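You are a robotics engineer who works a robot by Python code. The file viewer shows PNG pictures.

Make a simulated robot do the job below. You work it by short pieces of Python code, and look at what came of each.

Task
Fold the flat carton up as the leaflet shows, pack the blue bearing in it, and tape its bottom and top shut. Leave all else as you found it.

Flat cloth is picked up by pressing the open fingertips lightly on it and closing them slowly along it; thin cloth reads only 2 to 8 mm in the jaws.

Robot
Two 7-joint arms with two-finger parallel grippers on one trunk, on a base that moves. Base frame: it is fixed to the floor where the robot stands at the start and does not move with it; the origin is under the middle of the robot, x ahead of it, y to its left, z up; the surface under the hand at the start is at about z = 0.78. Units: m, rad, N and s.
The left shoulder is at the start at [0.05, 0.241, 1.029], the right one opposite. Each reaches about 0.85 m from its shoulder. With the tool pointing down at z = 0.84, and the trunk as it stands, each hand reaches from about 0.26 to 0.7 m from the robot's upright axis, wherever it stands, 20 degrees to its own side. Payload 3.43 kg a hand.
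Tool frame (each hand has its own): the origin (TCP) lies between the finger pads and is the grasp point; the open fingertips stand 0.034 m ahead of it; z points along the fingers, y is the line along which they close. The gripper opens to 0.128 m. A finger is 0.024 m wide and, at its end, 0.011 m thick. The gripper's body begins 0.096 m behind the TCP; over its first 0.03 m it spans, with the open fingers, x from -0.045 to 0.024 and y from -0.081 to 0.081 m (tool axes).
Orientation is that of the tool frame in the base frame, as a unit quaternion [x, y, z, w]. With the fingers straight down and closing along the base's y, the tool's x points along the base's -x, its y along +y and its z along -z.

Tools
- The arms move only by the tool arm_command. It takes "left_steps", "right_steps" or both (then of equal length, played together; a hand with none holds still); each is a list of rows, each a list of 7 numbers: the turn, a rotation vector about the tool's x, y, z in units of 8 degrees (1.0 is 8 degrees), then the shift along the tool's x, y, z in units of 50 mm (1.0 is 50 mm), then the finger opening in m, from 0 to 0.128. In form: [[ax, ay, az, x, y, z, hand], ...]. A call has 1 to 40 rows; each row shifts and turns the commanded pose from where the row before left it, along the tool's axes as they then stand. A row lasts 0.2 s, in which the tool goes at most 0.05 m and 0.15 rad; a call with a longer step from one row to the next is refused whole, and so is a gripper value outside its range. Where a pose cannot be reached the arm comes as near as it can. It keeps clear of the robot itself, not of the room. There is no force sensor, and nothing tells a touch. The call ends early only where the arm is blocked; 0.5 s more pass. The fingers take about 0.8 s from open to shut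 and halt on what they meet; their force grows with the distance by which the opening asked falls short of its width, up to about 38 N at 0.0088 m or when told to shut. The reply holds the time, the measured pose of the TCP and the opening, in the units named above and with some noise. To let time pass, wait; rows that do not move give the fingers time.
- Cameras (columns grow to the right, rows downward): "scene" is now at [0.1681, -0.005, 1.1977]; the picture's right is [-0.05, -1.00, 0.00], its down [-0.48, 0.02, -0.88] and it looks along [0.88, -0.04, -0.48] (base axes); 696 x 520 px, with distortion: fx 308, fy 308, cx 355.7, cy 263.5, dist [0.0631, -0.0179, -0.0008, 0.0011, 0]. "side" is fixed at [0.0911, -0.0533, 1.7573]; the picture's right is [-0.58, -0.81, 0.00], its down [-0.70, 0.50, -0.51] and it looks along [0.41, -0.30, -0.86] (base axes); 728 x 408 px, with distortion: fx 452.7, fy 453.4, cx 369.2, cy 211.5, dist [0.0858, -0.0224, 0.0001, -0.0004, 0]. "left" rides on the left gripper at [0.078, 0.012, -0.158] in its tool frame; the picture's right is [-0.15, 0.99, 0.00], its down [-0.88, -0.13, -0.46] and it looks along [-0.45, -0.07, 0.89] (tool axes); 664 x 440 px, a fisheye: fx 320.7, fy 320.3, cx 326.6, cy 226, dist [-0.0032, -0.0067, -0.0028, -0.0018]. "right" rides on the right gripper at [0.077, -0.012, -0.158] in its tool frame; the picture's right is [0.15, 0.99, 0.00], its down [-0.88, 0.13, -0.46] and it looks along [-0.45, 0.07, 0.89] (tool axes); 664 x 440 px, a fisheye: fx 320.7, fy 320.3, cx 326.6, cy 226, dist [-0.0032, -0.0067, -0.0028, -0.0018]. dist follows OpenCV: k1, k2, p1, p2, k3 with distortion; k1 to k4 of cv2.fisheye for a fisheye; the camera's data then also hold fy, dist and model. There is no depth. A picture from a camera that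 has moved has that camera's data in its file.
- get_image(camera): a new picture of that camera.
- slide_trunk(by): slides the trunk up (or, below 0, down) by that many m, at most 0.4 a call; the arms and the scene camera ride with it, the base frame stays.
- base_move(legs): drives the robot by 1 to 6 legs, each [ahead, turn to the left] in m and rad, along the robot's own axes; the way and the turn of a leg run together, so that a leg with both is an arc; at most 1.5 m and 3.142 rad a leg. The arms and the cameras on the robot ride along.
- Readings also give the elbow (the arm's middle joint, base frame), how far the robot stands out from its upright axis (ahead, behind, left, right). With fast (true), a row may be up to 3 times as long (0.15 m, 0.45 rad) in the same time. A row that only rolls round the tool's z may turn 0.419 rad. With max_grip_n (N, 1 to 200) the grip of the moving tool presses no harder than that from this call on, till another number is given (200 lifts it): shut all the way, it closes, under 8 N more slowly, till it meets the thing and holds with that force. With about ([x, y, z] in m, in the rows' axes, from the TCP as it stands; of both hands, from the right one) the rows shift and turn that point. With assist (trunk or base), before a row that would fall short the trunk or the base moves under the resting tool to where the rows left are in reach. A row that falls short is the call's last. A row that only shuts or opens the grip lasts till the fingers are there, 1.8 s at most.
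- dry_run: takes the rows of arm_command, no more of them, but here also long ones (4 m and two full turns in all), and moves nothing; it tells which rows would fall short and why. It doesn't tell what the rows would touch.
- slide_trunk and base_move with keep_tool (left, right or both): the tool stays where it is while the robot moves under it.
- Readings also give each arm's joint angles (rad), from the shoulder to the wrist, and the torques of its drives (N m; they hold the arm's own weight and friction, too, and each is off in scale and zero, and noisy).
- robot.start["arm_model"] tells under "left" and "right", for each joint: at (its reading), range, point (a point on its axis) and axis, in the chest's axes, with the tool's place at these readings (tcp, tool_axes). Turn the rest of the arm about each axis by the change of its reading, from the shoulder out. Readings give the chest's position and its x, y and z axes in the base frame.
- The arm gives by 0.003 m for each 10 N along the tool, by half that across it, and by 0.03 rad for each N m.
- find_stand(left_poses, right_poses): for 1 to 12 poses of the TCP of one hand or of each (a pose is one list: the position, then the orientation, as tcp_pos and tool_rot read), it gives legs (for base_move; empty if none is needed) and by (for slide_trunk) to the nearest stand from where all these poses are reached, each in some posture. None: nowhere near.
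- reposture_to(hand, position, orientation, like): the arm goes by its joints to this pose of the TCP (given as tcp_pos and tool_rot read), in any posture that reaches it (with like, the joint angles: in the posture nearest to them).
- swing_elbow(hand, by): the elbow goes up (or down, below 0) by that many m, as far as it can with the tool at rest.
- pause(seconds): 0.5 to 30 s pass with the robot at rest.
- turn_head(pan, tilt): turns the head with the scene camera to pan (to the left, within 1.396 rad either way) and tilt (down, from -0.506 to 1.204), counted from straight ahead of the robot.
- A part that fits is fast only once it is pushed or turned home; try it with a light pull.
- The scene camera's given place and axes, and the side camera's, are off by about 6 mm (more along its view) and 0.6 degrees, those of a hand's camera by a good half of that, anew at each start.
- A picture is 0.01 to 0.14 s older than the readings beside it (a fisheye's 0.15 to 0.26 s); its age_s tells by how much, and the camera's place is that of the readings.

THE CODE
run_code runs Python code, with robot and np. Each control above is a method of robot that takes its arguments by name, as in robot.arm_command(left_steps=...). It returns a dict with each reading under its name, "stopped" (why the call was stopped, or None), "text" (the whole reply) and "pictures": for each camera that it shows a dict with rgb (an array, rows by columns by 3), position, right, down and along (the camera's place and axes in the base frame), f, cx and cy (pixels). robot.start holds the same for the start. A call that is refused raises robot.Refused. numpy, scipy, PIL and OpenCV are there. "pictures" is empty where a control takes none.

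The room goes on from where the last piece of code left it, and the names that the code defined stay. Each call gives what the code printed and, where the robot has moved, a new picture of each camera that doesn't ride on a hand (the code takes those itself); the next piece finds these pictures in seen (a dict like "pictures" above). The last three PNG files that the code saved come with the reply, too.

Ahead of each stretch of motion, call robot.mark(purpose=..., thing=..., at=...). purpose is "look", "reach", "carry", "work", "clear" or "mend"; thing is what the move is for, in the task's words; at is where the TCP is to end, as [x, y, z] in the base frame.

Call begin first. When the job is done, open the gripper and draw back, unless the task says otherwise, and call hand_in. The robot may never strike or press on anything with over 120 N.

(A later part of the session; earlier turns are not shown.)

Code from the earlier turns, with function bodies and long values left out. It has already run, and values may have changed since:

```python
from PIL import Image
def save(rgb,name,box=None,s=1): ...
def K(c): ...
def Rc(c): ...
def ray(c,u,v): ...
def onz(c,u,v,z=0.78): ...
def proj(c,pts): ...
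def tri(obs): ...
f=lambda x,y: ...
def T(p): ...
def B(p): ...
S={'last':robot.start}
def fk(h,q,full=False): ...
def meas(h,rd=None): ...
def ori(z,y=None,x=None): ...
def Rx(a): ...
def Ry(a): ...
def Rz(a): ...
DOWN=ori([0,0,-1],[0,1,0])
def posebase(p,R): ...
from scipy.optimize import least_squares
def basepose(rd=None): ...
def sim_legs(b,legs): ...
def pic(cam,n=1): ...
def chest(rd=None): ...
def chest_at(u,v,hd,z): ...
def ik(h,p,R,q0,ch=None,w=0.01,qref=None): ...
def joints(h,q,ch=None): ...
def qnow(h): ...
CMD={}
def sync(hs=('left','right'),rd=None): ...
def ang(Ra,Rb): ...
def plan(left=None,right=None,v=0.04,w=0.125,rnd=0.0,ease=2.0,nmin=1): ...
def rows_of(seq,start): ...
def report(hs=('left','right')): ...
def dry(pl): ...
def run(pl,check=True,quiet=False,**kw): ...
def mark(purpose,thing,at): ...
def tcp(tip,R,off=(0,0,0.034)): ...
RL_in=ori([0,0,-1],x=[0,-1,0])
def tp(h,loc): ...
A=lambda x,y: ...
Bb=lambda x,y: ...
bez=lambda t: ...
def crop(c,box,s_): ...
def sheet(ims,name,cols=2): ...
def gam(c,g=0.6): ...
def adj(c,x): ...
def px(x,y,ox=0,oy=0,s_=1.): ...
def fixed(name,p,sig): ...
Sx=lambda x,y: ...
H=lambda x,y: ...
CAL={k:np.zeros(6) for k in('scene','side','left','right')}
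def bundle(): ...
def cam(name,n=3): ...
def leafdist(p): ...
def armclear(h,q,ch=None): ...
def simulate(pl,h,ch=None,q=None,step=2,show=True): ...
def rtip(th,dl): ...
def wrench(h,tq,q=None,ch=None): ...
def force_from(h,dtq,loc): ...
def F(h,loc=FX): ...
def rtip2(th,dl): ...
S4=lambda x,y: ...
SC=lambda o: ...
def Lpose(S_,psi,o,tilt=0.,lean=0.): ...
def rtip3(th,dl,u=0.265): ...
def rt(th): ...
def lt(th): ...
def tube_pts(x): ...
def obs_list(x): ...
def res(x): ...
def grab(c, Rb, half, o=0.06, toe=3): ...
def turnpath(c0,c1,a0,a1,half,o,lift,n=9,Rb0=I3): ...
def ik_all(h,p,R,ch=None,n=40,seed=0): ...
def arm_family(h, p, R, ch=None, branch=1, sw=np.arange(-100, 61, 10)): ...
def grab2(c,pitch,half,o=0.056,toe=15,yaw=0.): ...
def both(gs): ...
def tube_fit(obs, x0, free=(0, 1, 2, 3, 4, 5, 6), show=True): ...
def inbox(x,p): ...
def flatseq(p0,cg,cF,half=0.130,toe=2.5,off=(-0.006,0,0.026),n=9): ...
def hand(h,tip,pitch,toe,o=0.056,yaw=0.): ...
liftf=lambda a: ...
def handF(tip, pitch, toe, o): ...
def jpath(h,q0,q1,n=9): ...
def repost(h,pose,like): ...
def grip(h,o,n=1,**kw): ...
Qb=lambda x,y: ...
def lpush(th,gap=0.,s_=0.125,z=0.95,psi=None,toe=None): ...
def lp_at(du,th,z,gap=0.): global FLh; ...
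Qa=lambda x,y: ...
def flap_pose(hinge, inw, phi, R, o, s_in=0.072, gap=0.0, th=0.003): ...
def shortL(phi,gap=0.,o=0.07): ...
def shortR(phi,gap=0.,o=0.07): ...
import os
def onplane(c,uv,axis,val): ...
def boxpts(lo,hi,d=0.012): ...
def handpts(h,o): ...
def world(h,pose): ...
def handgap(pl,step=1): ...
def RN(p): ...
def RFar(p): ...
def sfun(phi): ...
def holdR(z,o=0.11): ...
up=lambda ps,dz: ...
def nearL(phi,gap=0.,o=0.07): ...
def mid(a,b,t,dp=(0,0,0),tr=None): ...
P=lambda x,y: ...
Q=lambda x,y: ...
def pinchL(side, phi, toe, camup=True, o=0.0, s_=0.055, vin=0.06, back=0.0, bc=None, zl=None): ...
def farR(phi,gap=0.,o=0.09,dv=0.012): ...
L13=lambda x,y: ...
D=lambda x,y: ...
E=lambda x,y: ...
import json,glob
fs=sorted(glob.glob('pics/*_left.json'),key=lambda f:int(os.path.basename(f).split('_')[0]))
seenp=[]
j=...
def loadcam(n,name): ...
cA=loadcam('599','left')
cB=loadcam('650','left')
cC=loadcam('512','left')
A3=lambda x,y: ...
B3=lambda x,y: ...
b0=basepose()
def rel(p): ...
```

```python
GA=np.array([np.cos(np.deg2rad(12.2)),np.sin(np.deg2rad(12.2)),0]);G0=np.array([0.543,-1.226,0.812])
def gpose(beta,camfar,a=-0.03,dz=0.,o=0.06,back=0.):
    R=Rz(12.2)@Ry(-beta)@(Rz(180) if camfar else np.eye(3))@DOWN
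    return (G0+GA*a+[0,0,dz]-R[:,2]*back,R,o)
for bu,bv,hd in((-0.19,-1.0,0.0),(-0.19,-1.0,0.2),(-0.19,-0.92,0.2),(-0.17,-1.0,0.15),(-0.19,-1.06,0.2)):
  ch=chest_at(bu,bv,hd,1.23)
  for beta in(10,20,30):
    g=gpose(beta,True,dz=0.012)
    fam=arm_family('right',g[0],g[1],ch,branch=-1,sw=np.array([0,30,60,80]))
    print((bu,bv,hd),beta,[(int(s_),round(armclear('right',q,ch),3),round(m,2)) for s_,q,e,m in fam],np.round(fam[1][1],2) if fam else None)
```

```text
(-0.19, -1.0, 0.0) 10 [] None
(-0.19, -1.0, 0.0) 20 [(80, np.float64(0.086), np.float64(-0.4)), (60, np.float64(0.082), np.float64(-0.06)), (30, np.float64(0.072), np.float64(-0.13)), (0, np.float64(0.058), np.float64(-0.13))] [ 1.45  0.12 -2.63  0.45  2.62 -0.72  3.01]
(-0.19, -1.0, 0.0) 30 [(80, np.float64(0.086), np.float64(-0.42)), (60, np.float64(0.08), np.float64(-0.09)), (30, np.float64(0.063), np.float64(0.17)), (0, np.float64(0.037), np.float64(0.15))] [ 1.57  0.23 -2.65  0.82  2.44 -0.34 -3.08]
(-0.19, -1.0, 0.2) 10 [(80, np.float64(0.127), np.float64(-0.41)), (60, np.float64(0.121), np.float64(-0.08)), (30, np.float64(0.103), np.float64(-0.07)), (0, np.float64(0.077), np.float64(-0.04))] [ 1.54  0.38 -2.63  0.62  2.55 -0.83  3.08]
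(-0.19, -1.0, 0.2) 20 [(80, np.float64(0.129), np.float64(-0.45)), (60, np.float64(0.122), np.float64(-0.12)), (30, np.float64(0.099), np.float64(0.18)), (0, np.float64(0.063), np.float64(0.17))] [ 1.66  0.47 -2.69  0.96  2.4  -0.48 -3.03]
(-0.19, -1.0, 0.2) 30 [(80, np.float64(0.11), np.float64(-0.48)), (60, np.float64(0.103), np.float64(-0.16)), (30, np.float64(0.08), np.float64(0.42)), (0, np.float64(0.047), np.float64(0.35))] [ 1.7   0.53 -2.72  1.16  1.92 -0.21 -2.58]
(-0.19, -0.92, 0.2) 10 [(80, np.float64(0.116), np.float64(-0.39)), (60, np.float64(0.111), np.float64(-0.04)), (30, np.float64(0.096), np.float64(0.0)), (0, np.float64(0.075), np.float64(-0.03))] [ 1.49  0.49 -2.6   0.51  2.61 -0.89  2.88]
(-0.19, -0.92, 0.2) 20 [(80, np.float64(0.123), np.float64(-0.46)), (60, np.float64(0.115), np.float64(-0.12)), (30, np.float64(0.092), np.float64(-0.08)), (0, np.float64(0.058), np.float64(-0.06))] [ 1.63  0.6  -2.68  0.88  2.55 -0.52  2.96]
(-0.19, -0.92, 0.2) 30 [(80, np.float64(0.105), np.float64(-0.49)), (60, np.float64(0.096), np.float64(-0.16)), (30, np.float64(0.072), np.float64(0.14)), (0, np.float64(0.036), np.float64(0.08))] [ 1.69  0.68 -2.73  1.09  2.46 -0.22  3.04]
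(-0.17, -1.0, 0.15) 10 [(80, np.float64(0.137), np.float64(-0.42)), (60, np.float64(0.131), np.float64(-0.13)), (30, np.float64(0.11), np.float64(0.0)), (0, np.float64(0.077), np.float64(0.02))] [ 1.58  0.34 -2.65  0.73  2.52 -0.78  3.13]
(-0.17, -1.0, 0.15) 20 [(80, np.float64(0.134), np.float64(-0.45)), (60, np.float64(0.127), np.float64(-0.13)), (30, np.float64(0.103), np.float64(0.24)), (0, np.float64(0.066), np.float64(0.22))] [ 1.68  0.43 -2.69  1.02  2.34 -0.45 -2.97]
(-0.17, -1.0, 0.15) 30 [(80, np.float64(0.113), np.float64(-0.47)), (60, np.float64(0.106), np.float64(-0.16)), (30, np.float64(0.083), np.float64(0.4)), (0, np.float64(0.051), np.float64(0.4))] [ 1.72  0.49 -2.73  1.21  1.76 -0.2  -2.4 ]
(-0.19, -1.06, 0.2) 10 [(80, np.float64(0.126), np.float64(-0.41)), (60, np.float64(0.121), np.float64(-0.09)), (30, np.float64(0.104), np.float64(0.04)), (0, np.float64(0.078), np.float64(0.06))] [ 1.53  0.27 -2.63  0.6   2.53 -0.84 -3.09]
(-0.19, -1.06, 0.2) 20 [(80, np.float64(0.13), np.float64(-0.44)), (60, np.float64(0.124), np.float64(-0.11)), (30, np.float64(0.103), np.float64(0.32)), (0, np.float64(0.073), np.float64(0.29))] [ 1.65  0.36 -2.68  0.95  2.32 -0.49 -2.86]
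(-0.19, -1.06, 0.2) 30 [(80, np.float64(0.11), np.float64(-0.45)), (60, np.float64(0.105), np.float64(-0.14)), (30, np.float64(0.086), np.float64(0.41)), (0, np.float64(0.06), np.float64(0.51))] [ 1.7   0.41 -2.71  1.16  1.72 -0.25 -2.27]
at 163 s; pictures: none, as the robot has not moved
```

```python
def rel2(pose,b_from,b_to):
    Rr=Rz(np.rad2deg(b_to[2]-b_from[2]));return (np.r_[b_to[:2],0]+Rr@(pose[0]-np.r_[b_from[:2],0]),Rr@pose[1],pose[2])
def interp(poses,n=6):
    out=[poses[0]]
    for a,b in zip(poses[:-1],poses[1:]): out+=[mid(a,b,t) for t in np.linspace(0,1,n+1)[1:]]
    return out
GL=Rz(12.2);ROL=G0+GL@[0.171,-0.044,0]
def guse(alpha): a=np.deg2rad(alpha);return np.array([[0,-np.cos(a),-np.sin(a)],[0,-np.sin(a),np.cos(a)],[-1,0,0]]).T
bG=np.array([-0.19,-1.03,0.2]);bT=np.array([-0.36,-0.42,0.]);b0=basepose()
for camfar in(False,True):
    g=gpose(12,camfar,dz=0.012);Rgh=GL.T@g[1];pgh=GL.T@(g[0]-ROL)
    use=lambda v,z,al:(np.array([0.257,v,z])+guse(al)@pgh,guse(al)@Rgh,0.02)
    pre=(g[0]+[-0.02,0,0.335],g[1],0.07)
    c_=rel2(up(CMD['right'],0.13),b0,bG);m_=(0.5*(c_[0]+pre[0]),Rz(12.2)@RL_in,0.07) if not camfar else mid(c_,pre,0.5)
    seq=interp([c_,m_,pre,g,pre,rel2(use(-0.61,1.08,60),bT,bG)])
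    r1=simulate(seq,'right',chest_at(*bG,1.23),step=1,show=False)
    print('camfar',camfar);[print('  ',k[0],np.round(k[1],2),round(k[2],3),round(k[3],3),round(k[4],3)) for k in r1[::3]]
    seq=interp([use(-0.61,1.08,60),use(-0.607,0.94,60),use(-0.6,0.99,60),use(-0.32,0.99,60),use(-0.32,0.94,60),use(-0.32,0.94,100),use(-0.32,0.94,20)],2)
    r2=simulate(seq,'right',chest_at(*bT,1.23),q=r1[-1][1],step=1,show=False)
    [print('  use',k[0],np.round(k[1],2),round(k[2],3),round(k[3],3),np.round(seq[k[0]][0],3)) for k in r2[::2]]
```

```text
camfar False
   0 [ 1.77 -0.1  -1.36  0.84  1.52 -1.79 -2.18] 0.0 0.0 0.255
   3 [ 1.76  0.1  -1.35  0.92  1.53 -1.85 -1.53] 0.0 0.0 0.249
   6 [ 1.76  0.26 -1.35  0.87  1.54 -1.89 -0.95] 0.0 0.0 0.247
   9 [ 1.74  0.48 -1.31  0.97  1.5  -1.82 -0.31] 0.0 0.0 0.242
   12 [ 1.75  0.62 -1.31  0.94  1.4  -1.75  0.29] 0.0 0.0 0.248
   15 [ 1.45  0.68 -1.36  1.04  1.35 -1.44  0.34] 0.0 0.0 0.168
   18 [ 1.2   0.51 -1.39  0.71  1.32 -1.12  0.2 ] 0.0 0.0 0.069
   21 [ 1.45  0.68 -1.36  1.04  1.35 -1.45  0.34] 0.0 0.0 0.168
   24 [ 1.75  0.62 -1.31  0.94  1.4  -1.75  0.29] 0.0 0.0 0.248
   27 [ 1.48  0.96 -1.02  1.69  1.42 -1.14  1.85] 0.0 0.0 0.242
   30 [ 0.89 -0.05 -0.44  2.   -0.34 -1.6   3.  ] 0.0 0.0 0.086
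  use 0 [ 0.89 -0.05 -0.44  2.   -0.34 -1.6   3.  ] 0.0 0.0 [ 0.245 -0.548  1.276]
  use 2 [ 0.42 -0.12 -0.41  2.02 -0.55 -1.19  3.  ] 0.0 0.0 [ 0.245 -0.545  1.136]
  use 4 [ 0.55 -0.18 -0.4   2.03 -0.53 -1.32  2.93] 0.0 0.0 [ 0.245 -0.538  1.186]
  use 6 [ 0.69 -0.4  -0.68  1.66 -0.6  -1.26  3.  ] 0.07 0.298 [ 0.245 -0.258  1.186]
  use 8 [ 0.55 -0.4  -0.67  1.66 -0.65 -1.15  3.  ] 0.069 0.307 [ 0.245 -0.258  1.136]
  use 10 [ 0.27 -0.4  -0.23  1.95 -0.13 -0.85  3.  ] 0.052 0.291 [ 0.245 -0.398  1.13 ]
  use 12 [ 0.75 -0.4  -1.1   1.22 -0.79 -1.25  3.  ] 0.096 0.299 [ 0.245 -0.146  1.05 ]
camfar True
   0 [ 1.77 -0.1  -1.36  0.84  1.52 -1.79 -2.18] 0.0 0.0 0.255
   3 [ 1.75  0.16 -1.36  1.06  1.51 -1.8  -2.24] 0.0 0.0 0.246
   6 [ 1.75  0.37 -1.35  1.13  1.5  -1.79 -2.38] 0.0 0.0 0.243
   9 [ 1.75  0.53 -1.35  1.1   1.47 -1.77 -2.59] 0.0 0.0 0.245
   12 [ 1.77  0.62 -1.36  0.94  1.44 -1.73 -2.85] 0.0 0.0 0.252
   15 [ 1.48  0.68 -1.41  1.04  1.38 -1.42 -2.8 ] 0.0 0.0 0.172
   18 [ 1.22  0.51 -1.44  0.71  1.36 -1.1  -2.94] 0.0 0.0 0.072
   21 [ 1.47  0.68 -1.4   1.04  1.38 -1.43 -2.8 ] 0.0 0.0 0.172
   24 [ 1.77  0.62 -1.35  0.94  1.44 -1.73 -2.85] 0.0 0.0 0.252
   27 [ 1.53  0.98 -1.09  1.69  1.44 -1.11 -1.28] 0.0 0.0 0.249
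   30 [ 1.32  0.45 -0.99  2.    0.13 -1.67  0.53] 0.0 0.0 0.131
  use 0 [ 1.32  0.45 -0.99  2.    0.13 -1.67  0.53] 0.0 0.0 [ 0.245 -0.548  1.276]
  use 2 [ 1.06  0.52 -1.17  2.02 -0.16 -1.53  0.73] 0.0 0.0 [ 0.245 -0.545  1.136]
  use 4 [ 1.15  0.48 -1.12  2.03 -0.06 -1.6   0.66] 0.0 0.0 [ 0.245 -0.538  1.186]
  use 6 [ 1.32 -0.4  -1.29  1.13 -0.2  -1.6   0.81] 0.0 0.0 [ 0.245 -0.258  1.186]
  use 8 [ 1.24 -0.39 -1.36  1.11 -0.25 -1.57  0.88] 0.0 0.0 [ 0.245 -0.258  1.136]
  use 10 [ 0.96  0.1  -1.11  1.78 -0.29 -1.47  1.27] 0.0 0.0 [ 0.245 -0.398  1.13 ]
  use 12 [ 1.11 -0.4  -1.57  1.03 -0.38 -1.43  0.41] 0.081 0.207 [ 0.245 -0.146  1.05 ]
at 163 s; pictures: none, as the robot has not moved
```

```python
for bu,bv,hd in((-0.19,-1.08,0.2),(-0.19,-1.08,0.3),(-0.2,-1.08,0.35),(-0.21,-1.1,0.45)):
  ch=chest_at(bu,bv,hd,1.23)
  for beta in(5,10,15):
    g=gpose(beta,True,dz=0.012)
    fam=arm_family('right',g[0],g[1],ch,branch=-1,sw=np.array([-10,10,30]))
    print((bu,bv,hd),beta,[(int(s_),float(round(armclear('right',q,ch),3)),float(round(q[6],2)),float(round(q[3],2))) for s_,q,e,m in fam])
def path_to(b0,b1,a1):
    o=least_squares(lambda y:sim_legs(b0,[[a1,y[0]],[y[1],y[2]]])-b1,[-1.2,0.7,1.4]);return [[a1,o.x[0]],[o.x[1],o.x[2]]],o.cost
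for a1 in(0,-0.1,-0.2,-0.3):
    legs,c_=path_to(b0,np.array([-0.2,-1.08,0.3]),a1);print(np.round(legs,3),c_)
    tr=[sim_legs(b0,[[legs[0][0]*t,legs[0][1]*t]]) for t in np.linspace(0,1,4)]+[sim_legs(b0,[legs[0],[legs[1][0]*t,legs[1][1]*t]]) for t in np.linspace(0,1,7)[1:]]
    print(np.round(tr,2).tolist())
```

```text
(-0.19, -1.08, 0.2) 5 []
(-0.19, -1.08, 0.2) 10 [(30, 0.103, -2.94, 0.58), (10, 0.088, -2.92, 0.58), (-10, 0.071, -2.93, 0.58)]
(-0.19, -1.08, 0.2) 15 [(30, 0.107, -2.79, 0.79), (10, 0.089, -2.77, 0.79), (-10, 0.068, -2.81, 0.79)]
(-0.19, -1.08, 0.3) 5 [(30, 0.116, -2.94, 0.63), (10, 0.098, -2.91, 0.63), (-10, 0.078, -2.92, 0.63)]
(-0.19, -1.08, 0.3) 10 [(30, 0.122, -2.8, 0.83), (10, 0.101, -2.78, 0.83), (-10, 0.077, -2.81, 0.83)]
(-0.19, -1.08, 0.3) 15 [(30, 0.121, -2.67, 0.98), (10, 0.1, -2.67, 0.98), (-10, 0.076, -2.72, 0.98)]
(-0.2, -1.08, 0.35) 5 [(30, 0.117, -2.94, 0.64), (10, 0.098, -2.91, 0.64), (-10, 0.077, -2.93, 0.64)]
(-0.2, -1.08, 0.35) 10 [(30, 0.122, -2.81, 0.84), (10, 0.101, -2.79, 0.84), (-10, 0.076, -2.82, 0.84)]
(-0.2, -1.08, 0.35) 15 [(30, 0.121, -2.68, 0.99), (10, 0.1, -2.68, 0.99), (-10, 0.075, -2.73, 0.99)]
(-0.21, -1.1, 0.45) 5 [(30, 0.126, -2.87, 0.75), (10, 0.105, -2.84, 0.75), (-10, 0.081, -2.86, 0.75)]
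(-0.21, -1.1, 0.45) 10 [(30, 0.129, -2.74, 0.92), (10, 0.108, -2.72, 0.92), (-10, 0.082, -2.76, 0.92)]
(-0.21, -1.1, 0.45) 15 [(30, 0.127, -2.61, 1.06), (10, 0.106, -2.62, 1.06), (-10, 0.081, -2.68, 1.06)]
[[ 0.    -3.256]
 [ 1.059  3.54 ]] 8.33469240218749e-20
[[-0.26, -0.5, 0.02], [-0.26, -0.5, -1.07], [-0.26, -0.5, -2.15], [-0.26, -0.5, -3.24], [-0.43, -0.53, -2.65], [-0.55, -0.65, -2.06], [-0.59, -0.82, -1.47], [-0.52, -0.98, -0.88], [-0.37, -1.08, -0.29], [-0.2, -1.08, 0.3]]
[[-0.1   -3.286]
 [ 1.181  3.569]] 4.634482156631415e-18
[[-0.26, -0.5, 0.02], [-0.29, -0.48, -1.08], [-0.28, -0.45, -2.17], [-0.26, -0.44, -3.27], [-0.45, -0.47, -2.67], [-0.59, -0.6, -2.08], [-0.63, -0.79, -1.48], [-0.55, -0.97, -0.89], [-0.39, -1.08, -0.29], [-0.2, -1.08, 0.3]]
[[-0.2   -3.314]
 [ 1.303  3.598]] 1.066964370492465e-16
[[-0.26, -0.5, 0.02], [-0.31, -0.46, -1.09], [-0.31, -0.4, -2.19], [-0.25, -0.38, -3.3], [-0.46, -0.41, -2.7], [-0.62, -0.55, -2.1], [-0.67, -0.76, -1.5], [-0.59, -0.96, -0.9], [-0.41, -1.08, -0.3], [-0.2, -1.08, 0.3]]
[[-0.3   -3.342]
 [ 1.425  3.626]] 1.4530067531864704e-26
[[-0.26, -0.5, 0.02], [-0.34, -0.45, -1.1], [-0.33, -0.35, -2.21], [-0.24, -0.32, -3.33], [-0.48, -0.35, -2.72], [-0.65, -0.5, -2.12], [-0.71, -0.73, -1.51], [-0.63, -0.95, -0.91], [-0.43, -1.08, -0.3], [-0.2, -1.08, 0.3]]
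at 163 s; pictures: none, as the robot has not moved
```

```python
bG=np.array([-0.205,-1.07,0.35]);b0=basepose()
g=gpose(10,True,dz=0.012,o=0.07);preG=(g[0]+[-0.035,-0.008,0.33],g[1],0.07)
trR=rel2(preG,bG,b0);print(trR[0])
trL=(np.array([0.24,-0.30,1.17]),Rx(-55)@RL_in,0.12)
c_=CMD['right']
pl=plan(right=[(c_[0]+[0.012,0,0.085],c_[1],0.085),trR],left=[mid(CMD['left'],trL,0.4),trL],v=[0.03,0.045],rnd=0.7)
print(handgap(pl,2),[round(float(world('right',p)[:,2].min()),3) for p in pl['right']],[round(float(p[0][1]),2) for p in pl['right']])
mark('clear','long flaps of the carton',trR[0])
run(pl)
sc=cam('scene',6);save(sc['rgb'],'b.png',(230,170,460,380),s=5)
ll=cam('left');rr=cam('right');save(np.concatenate([ll['rgb'],rr['rgb']],1),'a.png',s=1.3)
```

```text
[ 0.3311 -0.8813  1.154 ]
[0.07  0.073 0.119 0.197 0.269 0.342 0.417 0.466] [0.986, 1.011, 1.037, 1.057, 1.067, 1.073, 1.078, 1.084, 1.089, 1.095, 1.1, 1.106, 1.111, 1.116, 1.118] [-0.45, -0.45, -0.45, -0.47, -0.5, -0.54, -0.58, -0.62, -0.66, -0.71, -0.75, -0.79, -0.83, -0.86, -0.88]
left p [ 0.2384 -0.3004  1.1716] err mm [-1.6 -0.4  1.6] rot [-0.1 -0.2 -0.3] open 0.1198 
   q [1.948, 0.986, -1.883, 1.463, -0.461, 1.243, -1.297] elbow [-0.043 -0.002  1.296] tq [12.21, -2.75, 6.25, -0.21, 0.87, -0.22, 0.1]
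right p [ 0.3319 -0.8836  1.155 ] err mm [ 0.8 -2.3  1. ] rot [-0.   0.1  0. ] open 0.0705 
   q [1.752, 0.824, -1.332, 1.117, 1.442, -1.801, -2.728] elbow [ 0.022 -0.947  1.277] tq [13.79, -2.31, 5.99, 0.12, -0.09, 0.17, 0.0]
t 167.7 chest [-0.2593 -0.4932  1.2306]
at 168 s; pictures: scene, side, b.png, a.png
```

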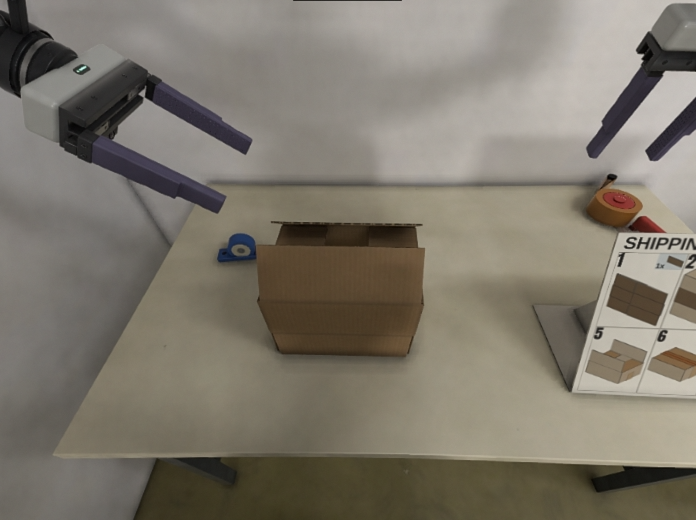

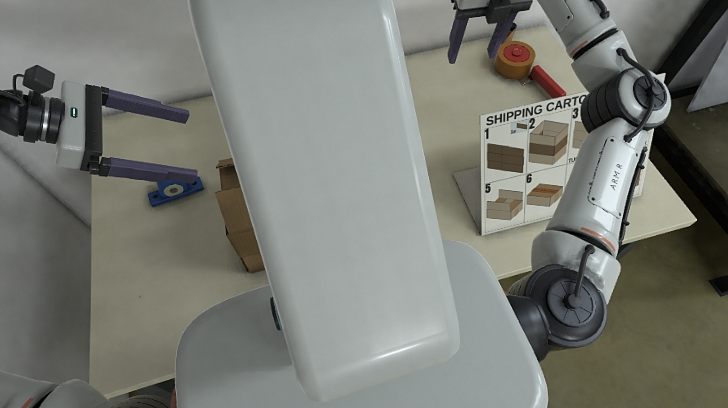

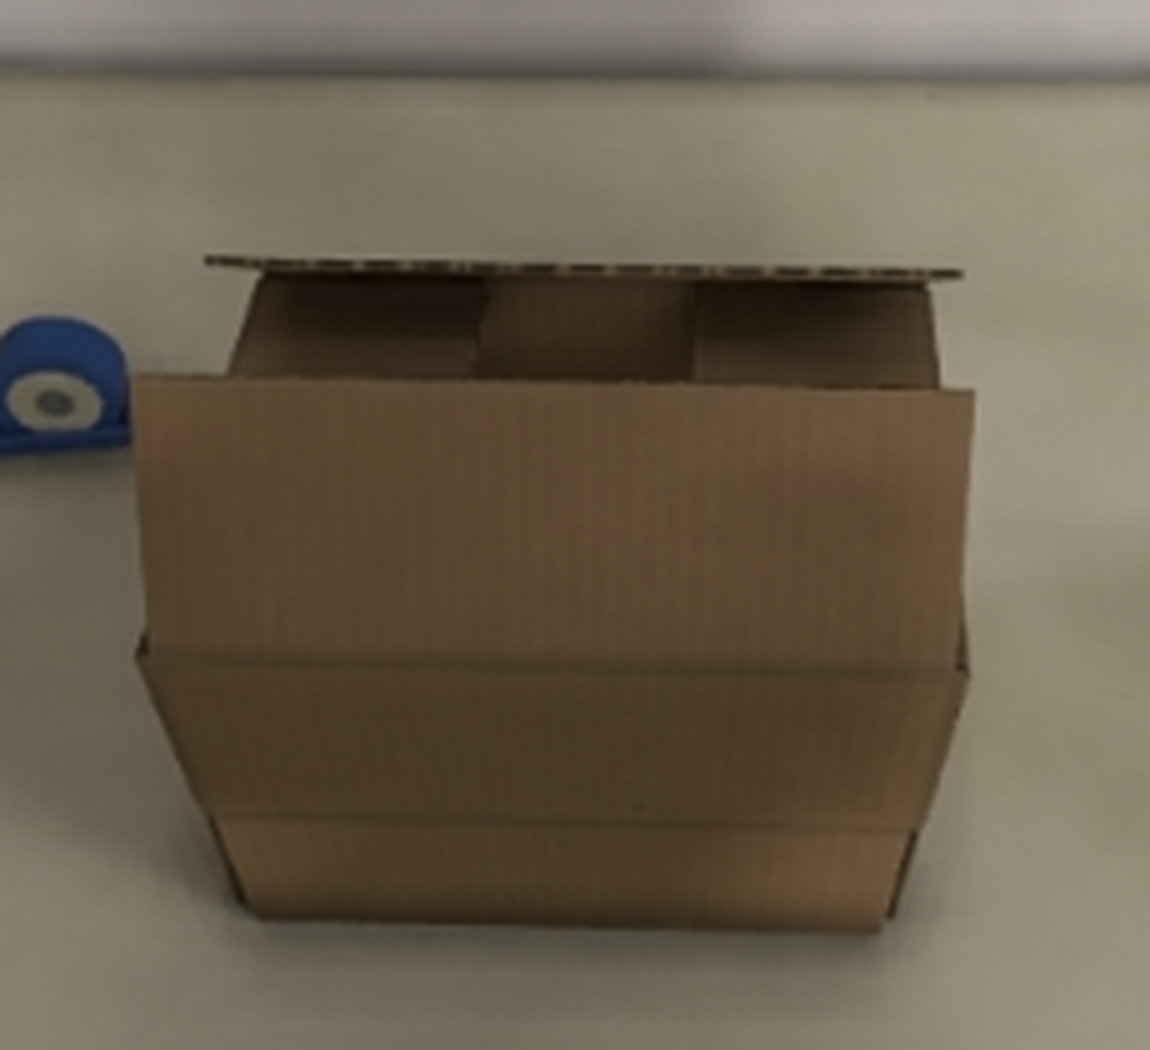

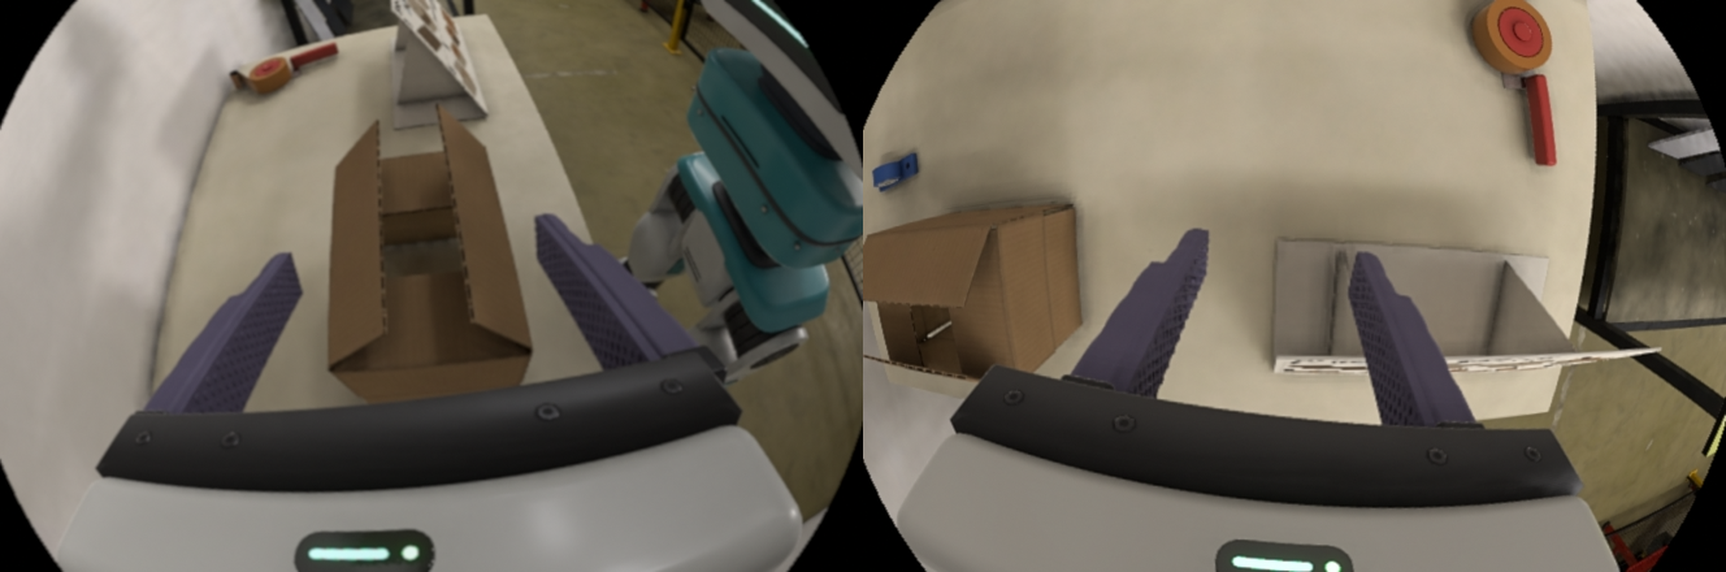

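```python
rr=cam('right',8);rr_far=rr;ll=cam('left',8);ll_far=ll
save((rr['rgb']/255)**0.8*255,'a.png',(440,0,664,440),s=3);save(ll['rgb'],'b.png',(160,15,280,90),s=10)
print('shelf',[np.round(T(onz(rr,*uv,0.0)),2) for uv in((557,245),(575,95))])
def path3(b0,b1,a1,a3,t0=-1.1):
    o=least_squares(lambda y:sim_legs(b0,[[a1,y[0]],[y[1],0],[a3,y[2]]])-b1,[t0,0.5,-t0]);return [[a1,float(o.x[0])],[float(o.x[1]),0.],[a3,float(o.x[2])]]
def track(b0,legs,n=4):
    out=[np.array(b0)]
    for L in legs: s0=out[-1];out+=[sim_legs(s0,[[L[0]*t,L[1]*t]]) for t in np.linspace(0,1,n+1)[1:]]
    return np.array(out)
b0=basepose()
for a1,a3 in((-0.25,0.15),(-0.35,0.15),(-0.3,0.25),(-0.2,0.1)):
    legs=path3(b0,bG,a1,a3);tr=track(b0,legs)
    hr_=np.array([rel2(CMD['right'],b0,b_)[0] for b_ in tr])
    print(np.round(legs,2).tolist(),'max u',tr[:,0].max().round(3),'min hand v',hr_[:,1].min().round(2),hr_[hr_[:,1].argmin()].round(2))
```

```text
shelf [array([-0.12, -2.22,  0.  ]), array([ 0.71, -2.22,  0.  ])]
[[-0.25, -1.41], [0.66, 0.0], [0.15, 1.74]] max u -0.205 min hand v -1.74 [-0.29 -1.74  1.15]
[[-0.35, -1.32], [0.73, 0.0], [0.15, 1.65]] max u -0.205 min hand v -1.74 [-0.24 -1.74  1.15]
[[-0.3, -1.47], [0.64, 0.0], [0.25, 1.8]] max u -0.205 min hand v -1.72 [-0.39 -1.72  1.15]
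[[-0.2, -1.4], [0.66, 0.0], [0.1, 1.74]] max u -0.205 min hand v -1.75 [-0.25 -1.75  1.15]
at 168 s; pictures: a.png, b.png
```

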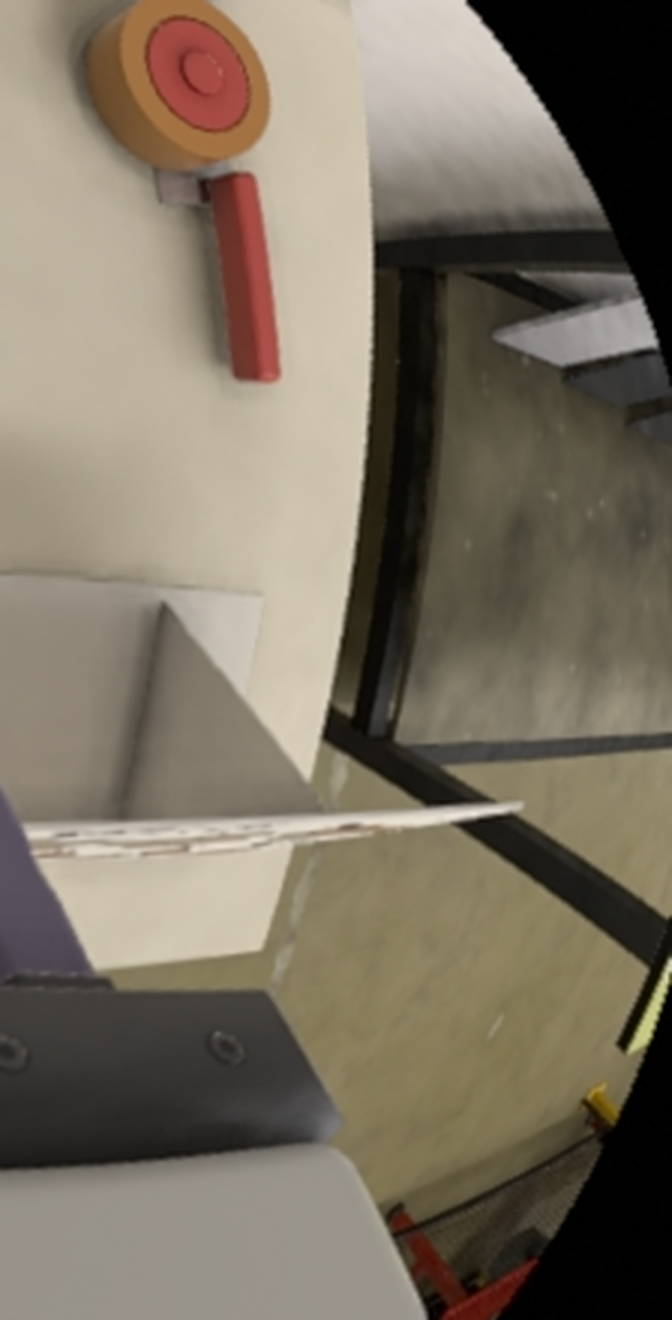

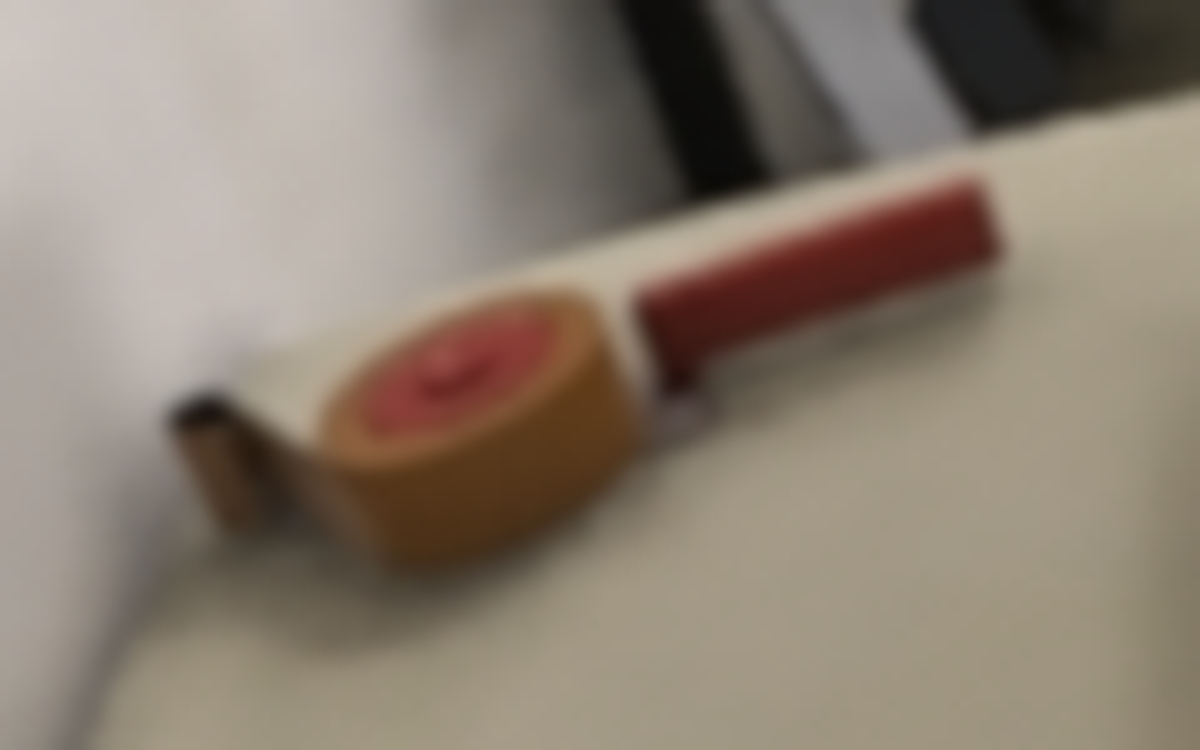

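```python
C3=lambda x,y:px(x,y,440,0,3)
for vv in(-1.8,-2.0,-2.2): print(vv,[np.round(onplane(rr,C3(*k),1,vv),2) for k in((335,720),(500,830),(660,945),(622,1048))])
sd=cam('side',4);save((sd['rgb']/255)**0.6*255,'a.png',(540,0,728,300),s=3.5)
c5=loadcam('564','left');save((c5['rgb']/255)**0.6*255,'b.png',(0,180,200,440),s=4)
save((cA['rgb']/255)**0.6*255,'c.png',(150,0,450,110),s=4)
```

```text
-1.8 [array([ 0.04, -1.8 ,  0.37]), array([ 0.04, -1.8 ,  0.7 ]), array([ 0.04, -1.8 ,  0.97]), array([-0.07, -1.8 ,  0.98])]
-2.0 [array([-0.03, -2.  ,  0.16]), array([-0.04, -2.  ,  0.57]), array([-0.04, -2.  ,  0.89]), array([-0.17, -2.  ,  0.9 ])]
-2.2 [array([-0.1 , -2.2 , -0.04]), array([-0.12, -2.2 ,  0.43]), array([-0.12, -2.2 ,  0.81]), array([-0.27, -2.2 ,  0.83])]
at 168 s; pictures: a.png, b.png, c.png
```

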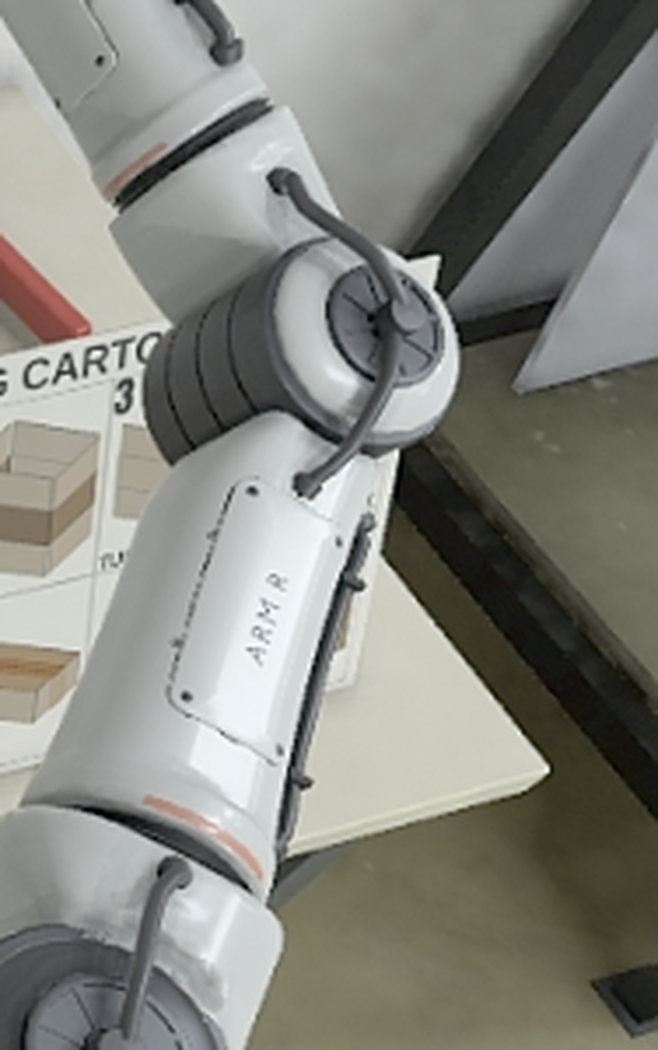

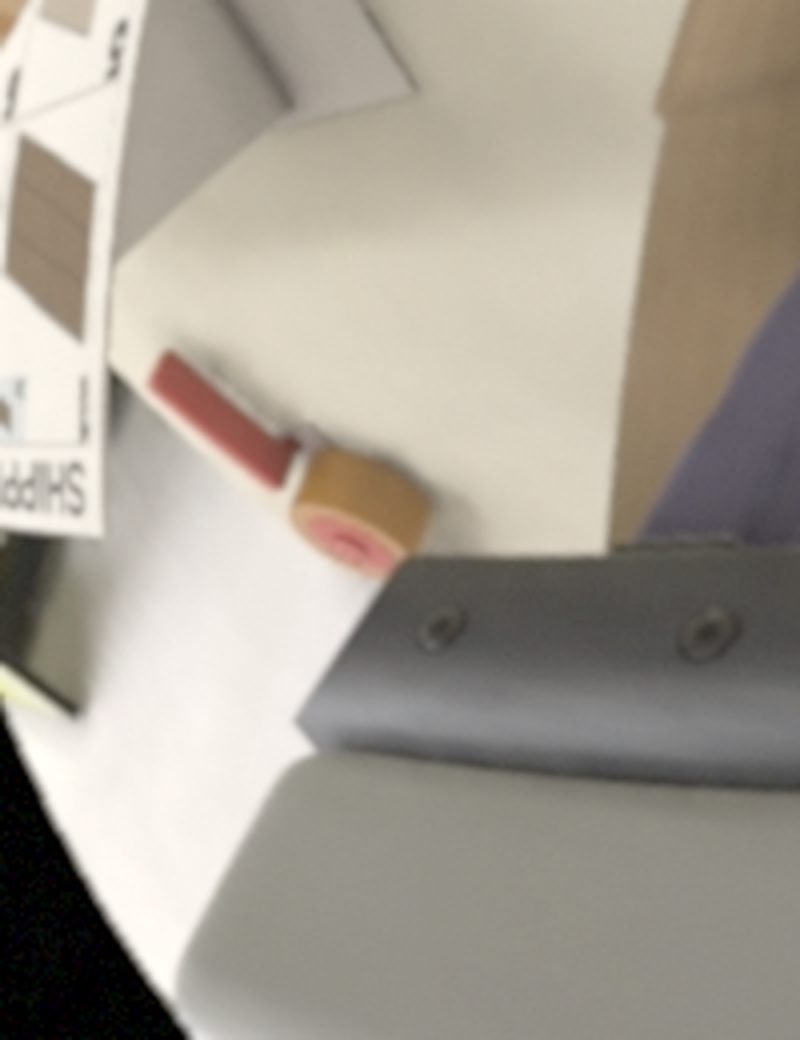

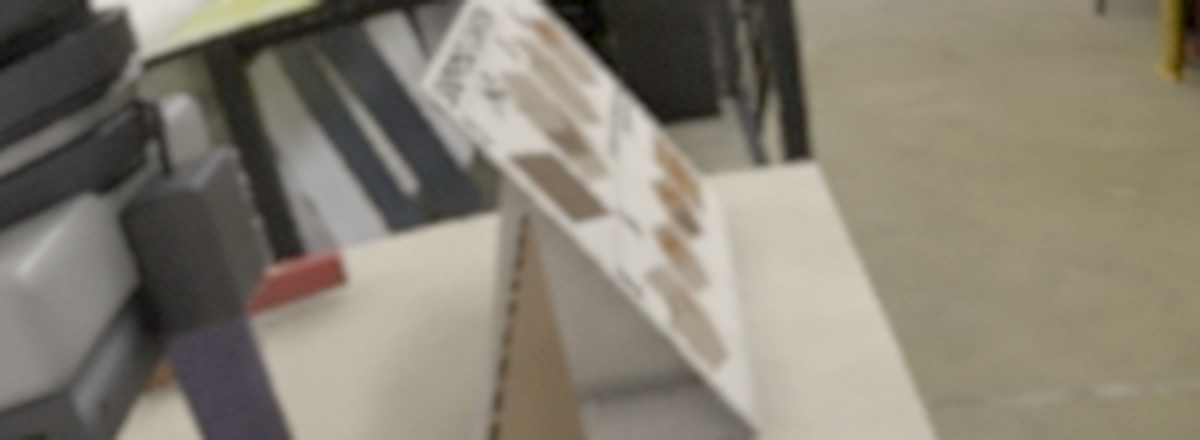

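```python
print('bench foot',T(onz(sd,720,286,0)))
legs=path3(basepose(),bG,-0.25,0.15);print(legs)
mark('reach','tape gun',preG[0])
S['last']=robot.base_move(legs=legs);print(S['last']['stopped']);sync();print(basepose());report()
sc=cam('scene',6);rr=cam('right',8);sd=cam('side',4)
save(rr['rgb'],'a.png',s=2)
```

```text
bench foot [-0.0315 -2.0135  0.    ]
[[-0.25, -1.4095461192582037], [0.6645504175241281, 0.0], [0.15, 1.7434429028755956]]
None
[-0.2093 -1.0656  0.3201]
left p [ 0.2108 -0.7321  1.1712] err mm [0. 0. 0.] rot [0. 0. 0.] open 0.1198 
   q [1.948, 0.993, -1.881, 1.475, -0.468, 1.232, -1.286] elbow [-0.149 -0.529  1.294] tq [12.37, -3.17, 6.23, -0.13, 0.77, -0.28, 0.15]
right p [ 0.4713 -1.261   1.1554] err mm [0. 0. 0.] rot [0. 0. 0.] open 0.0705 
   q [1.749, 0.827, -1.328, 1.122, 1.442, -1.801, -2.726] elbow [ 0.195 -1.412  1.272] tq [12.97, -1.89, 6.01, 0.29, -0.03, 0.32, 0.01]
t 179.0 chest [-0.2064 -1.0639  1.2304]
at 179 s; pictures: scene, side, a.png
```

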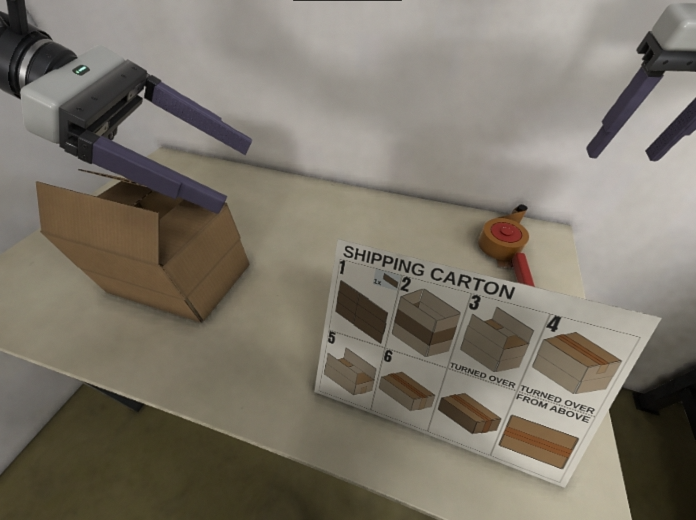

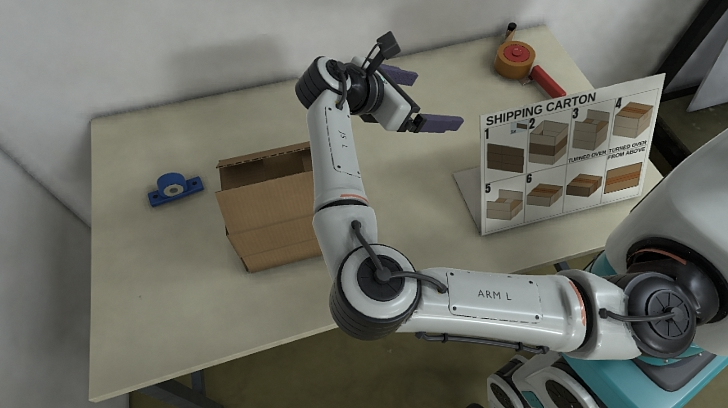

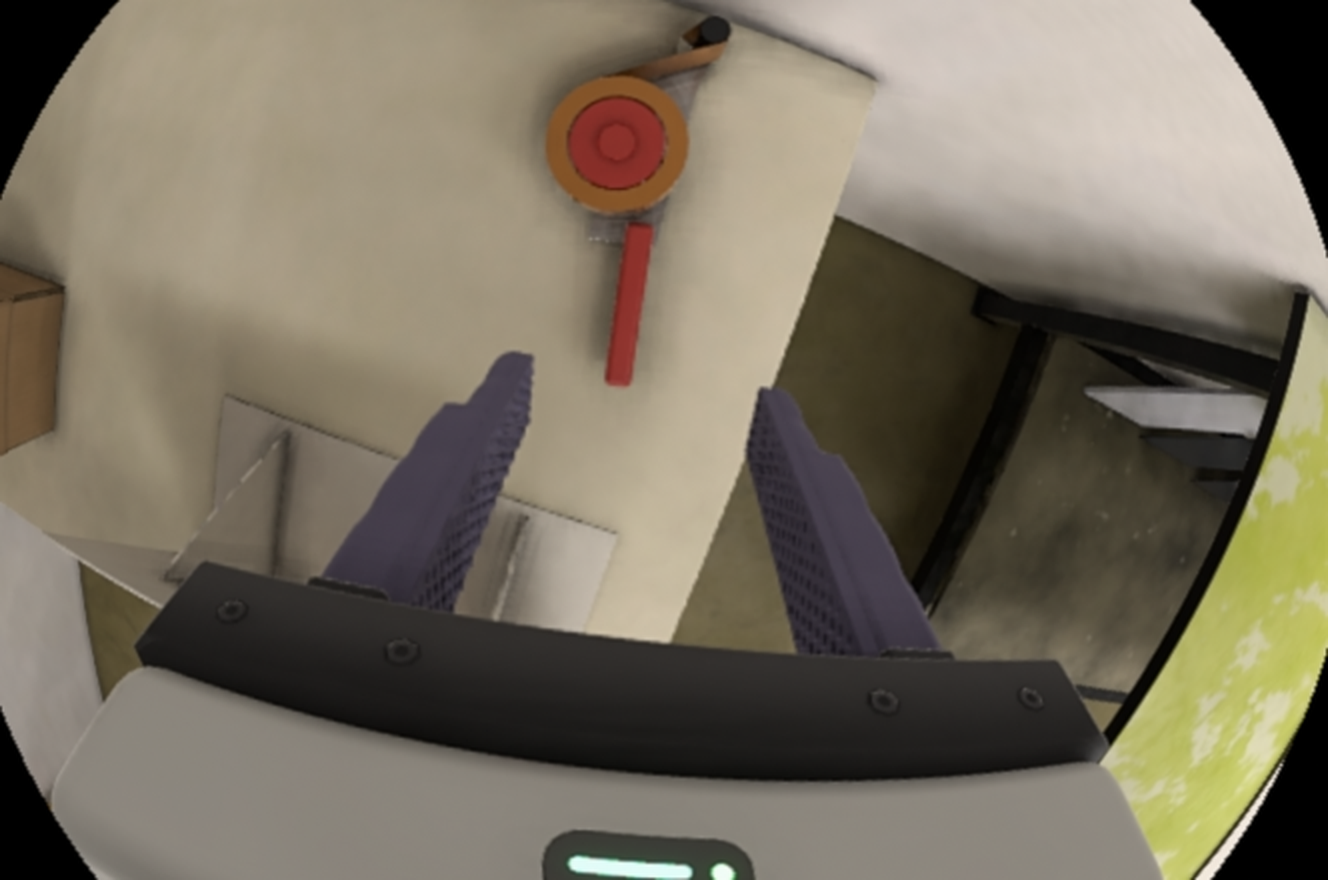

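```python
rr=cam('right',20);rr_top=rr;sc=cam('scene',15);sc_g=sc;sd_g=cam('side',10)
save((rr['rgb']/255)**0.75*255,'a.png',(265,0,385,130),s=9)
save((sc['rgb']/255)**0.8*255,'b.png',(310,195,670,495),s=4.2)
save((rr['rgb']/255)**0.75*255,'c.png',(265,90,385,205),s=9)
```

```text
at 179 s; pictures: a.png, b.png, c.png
```

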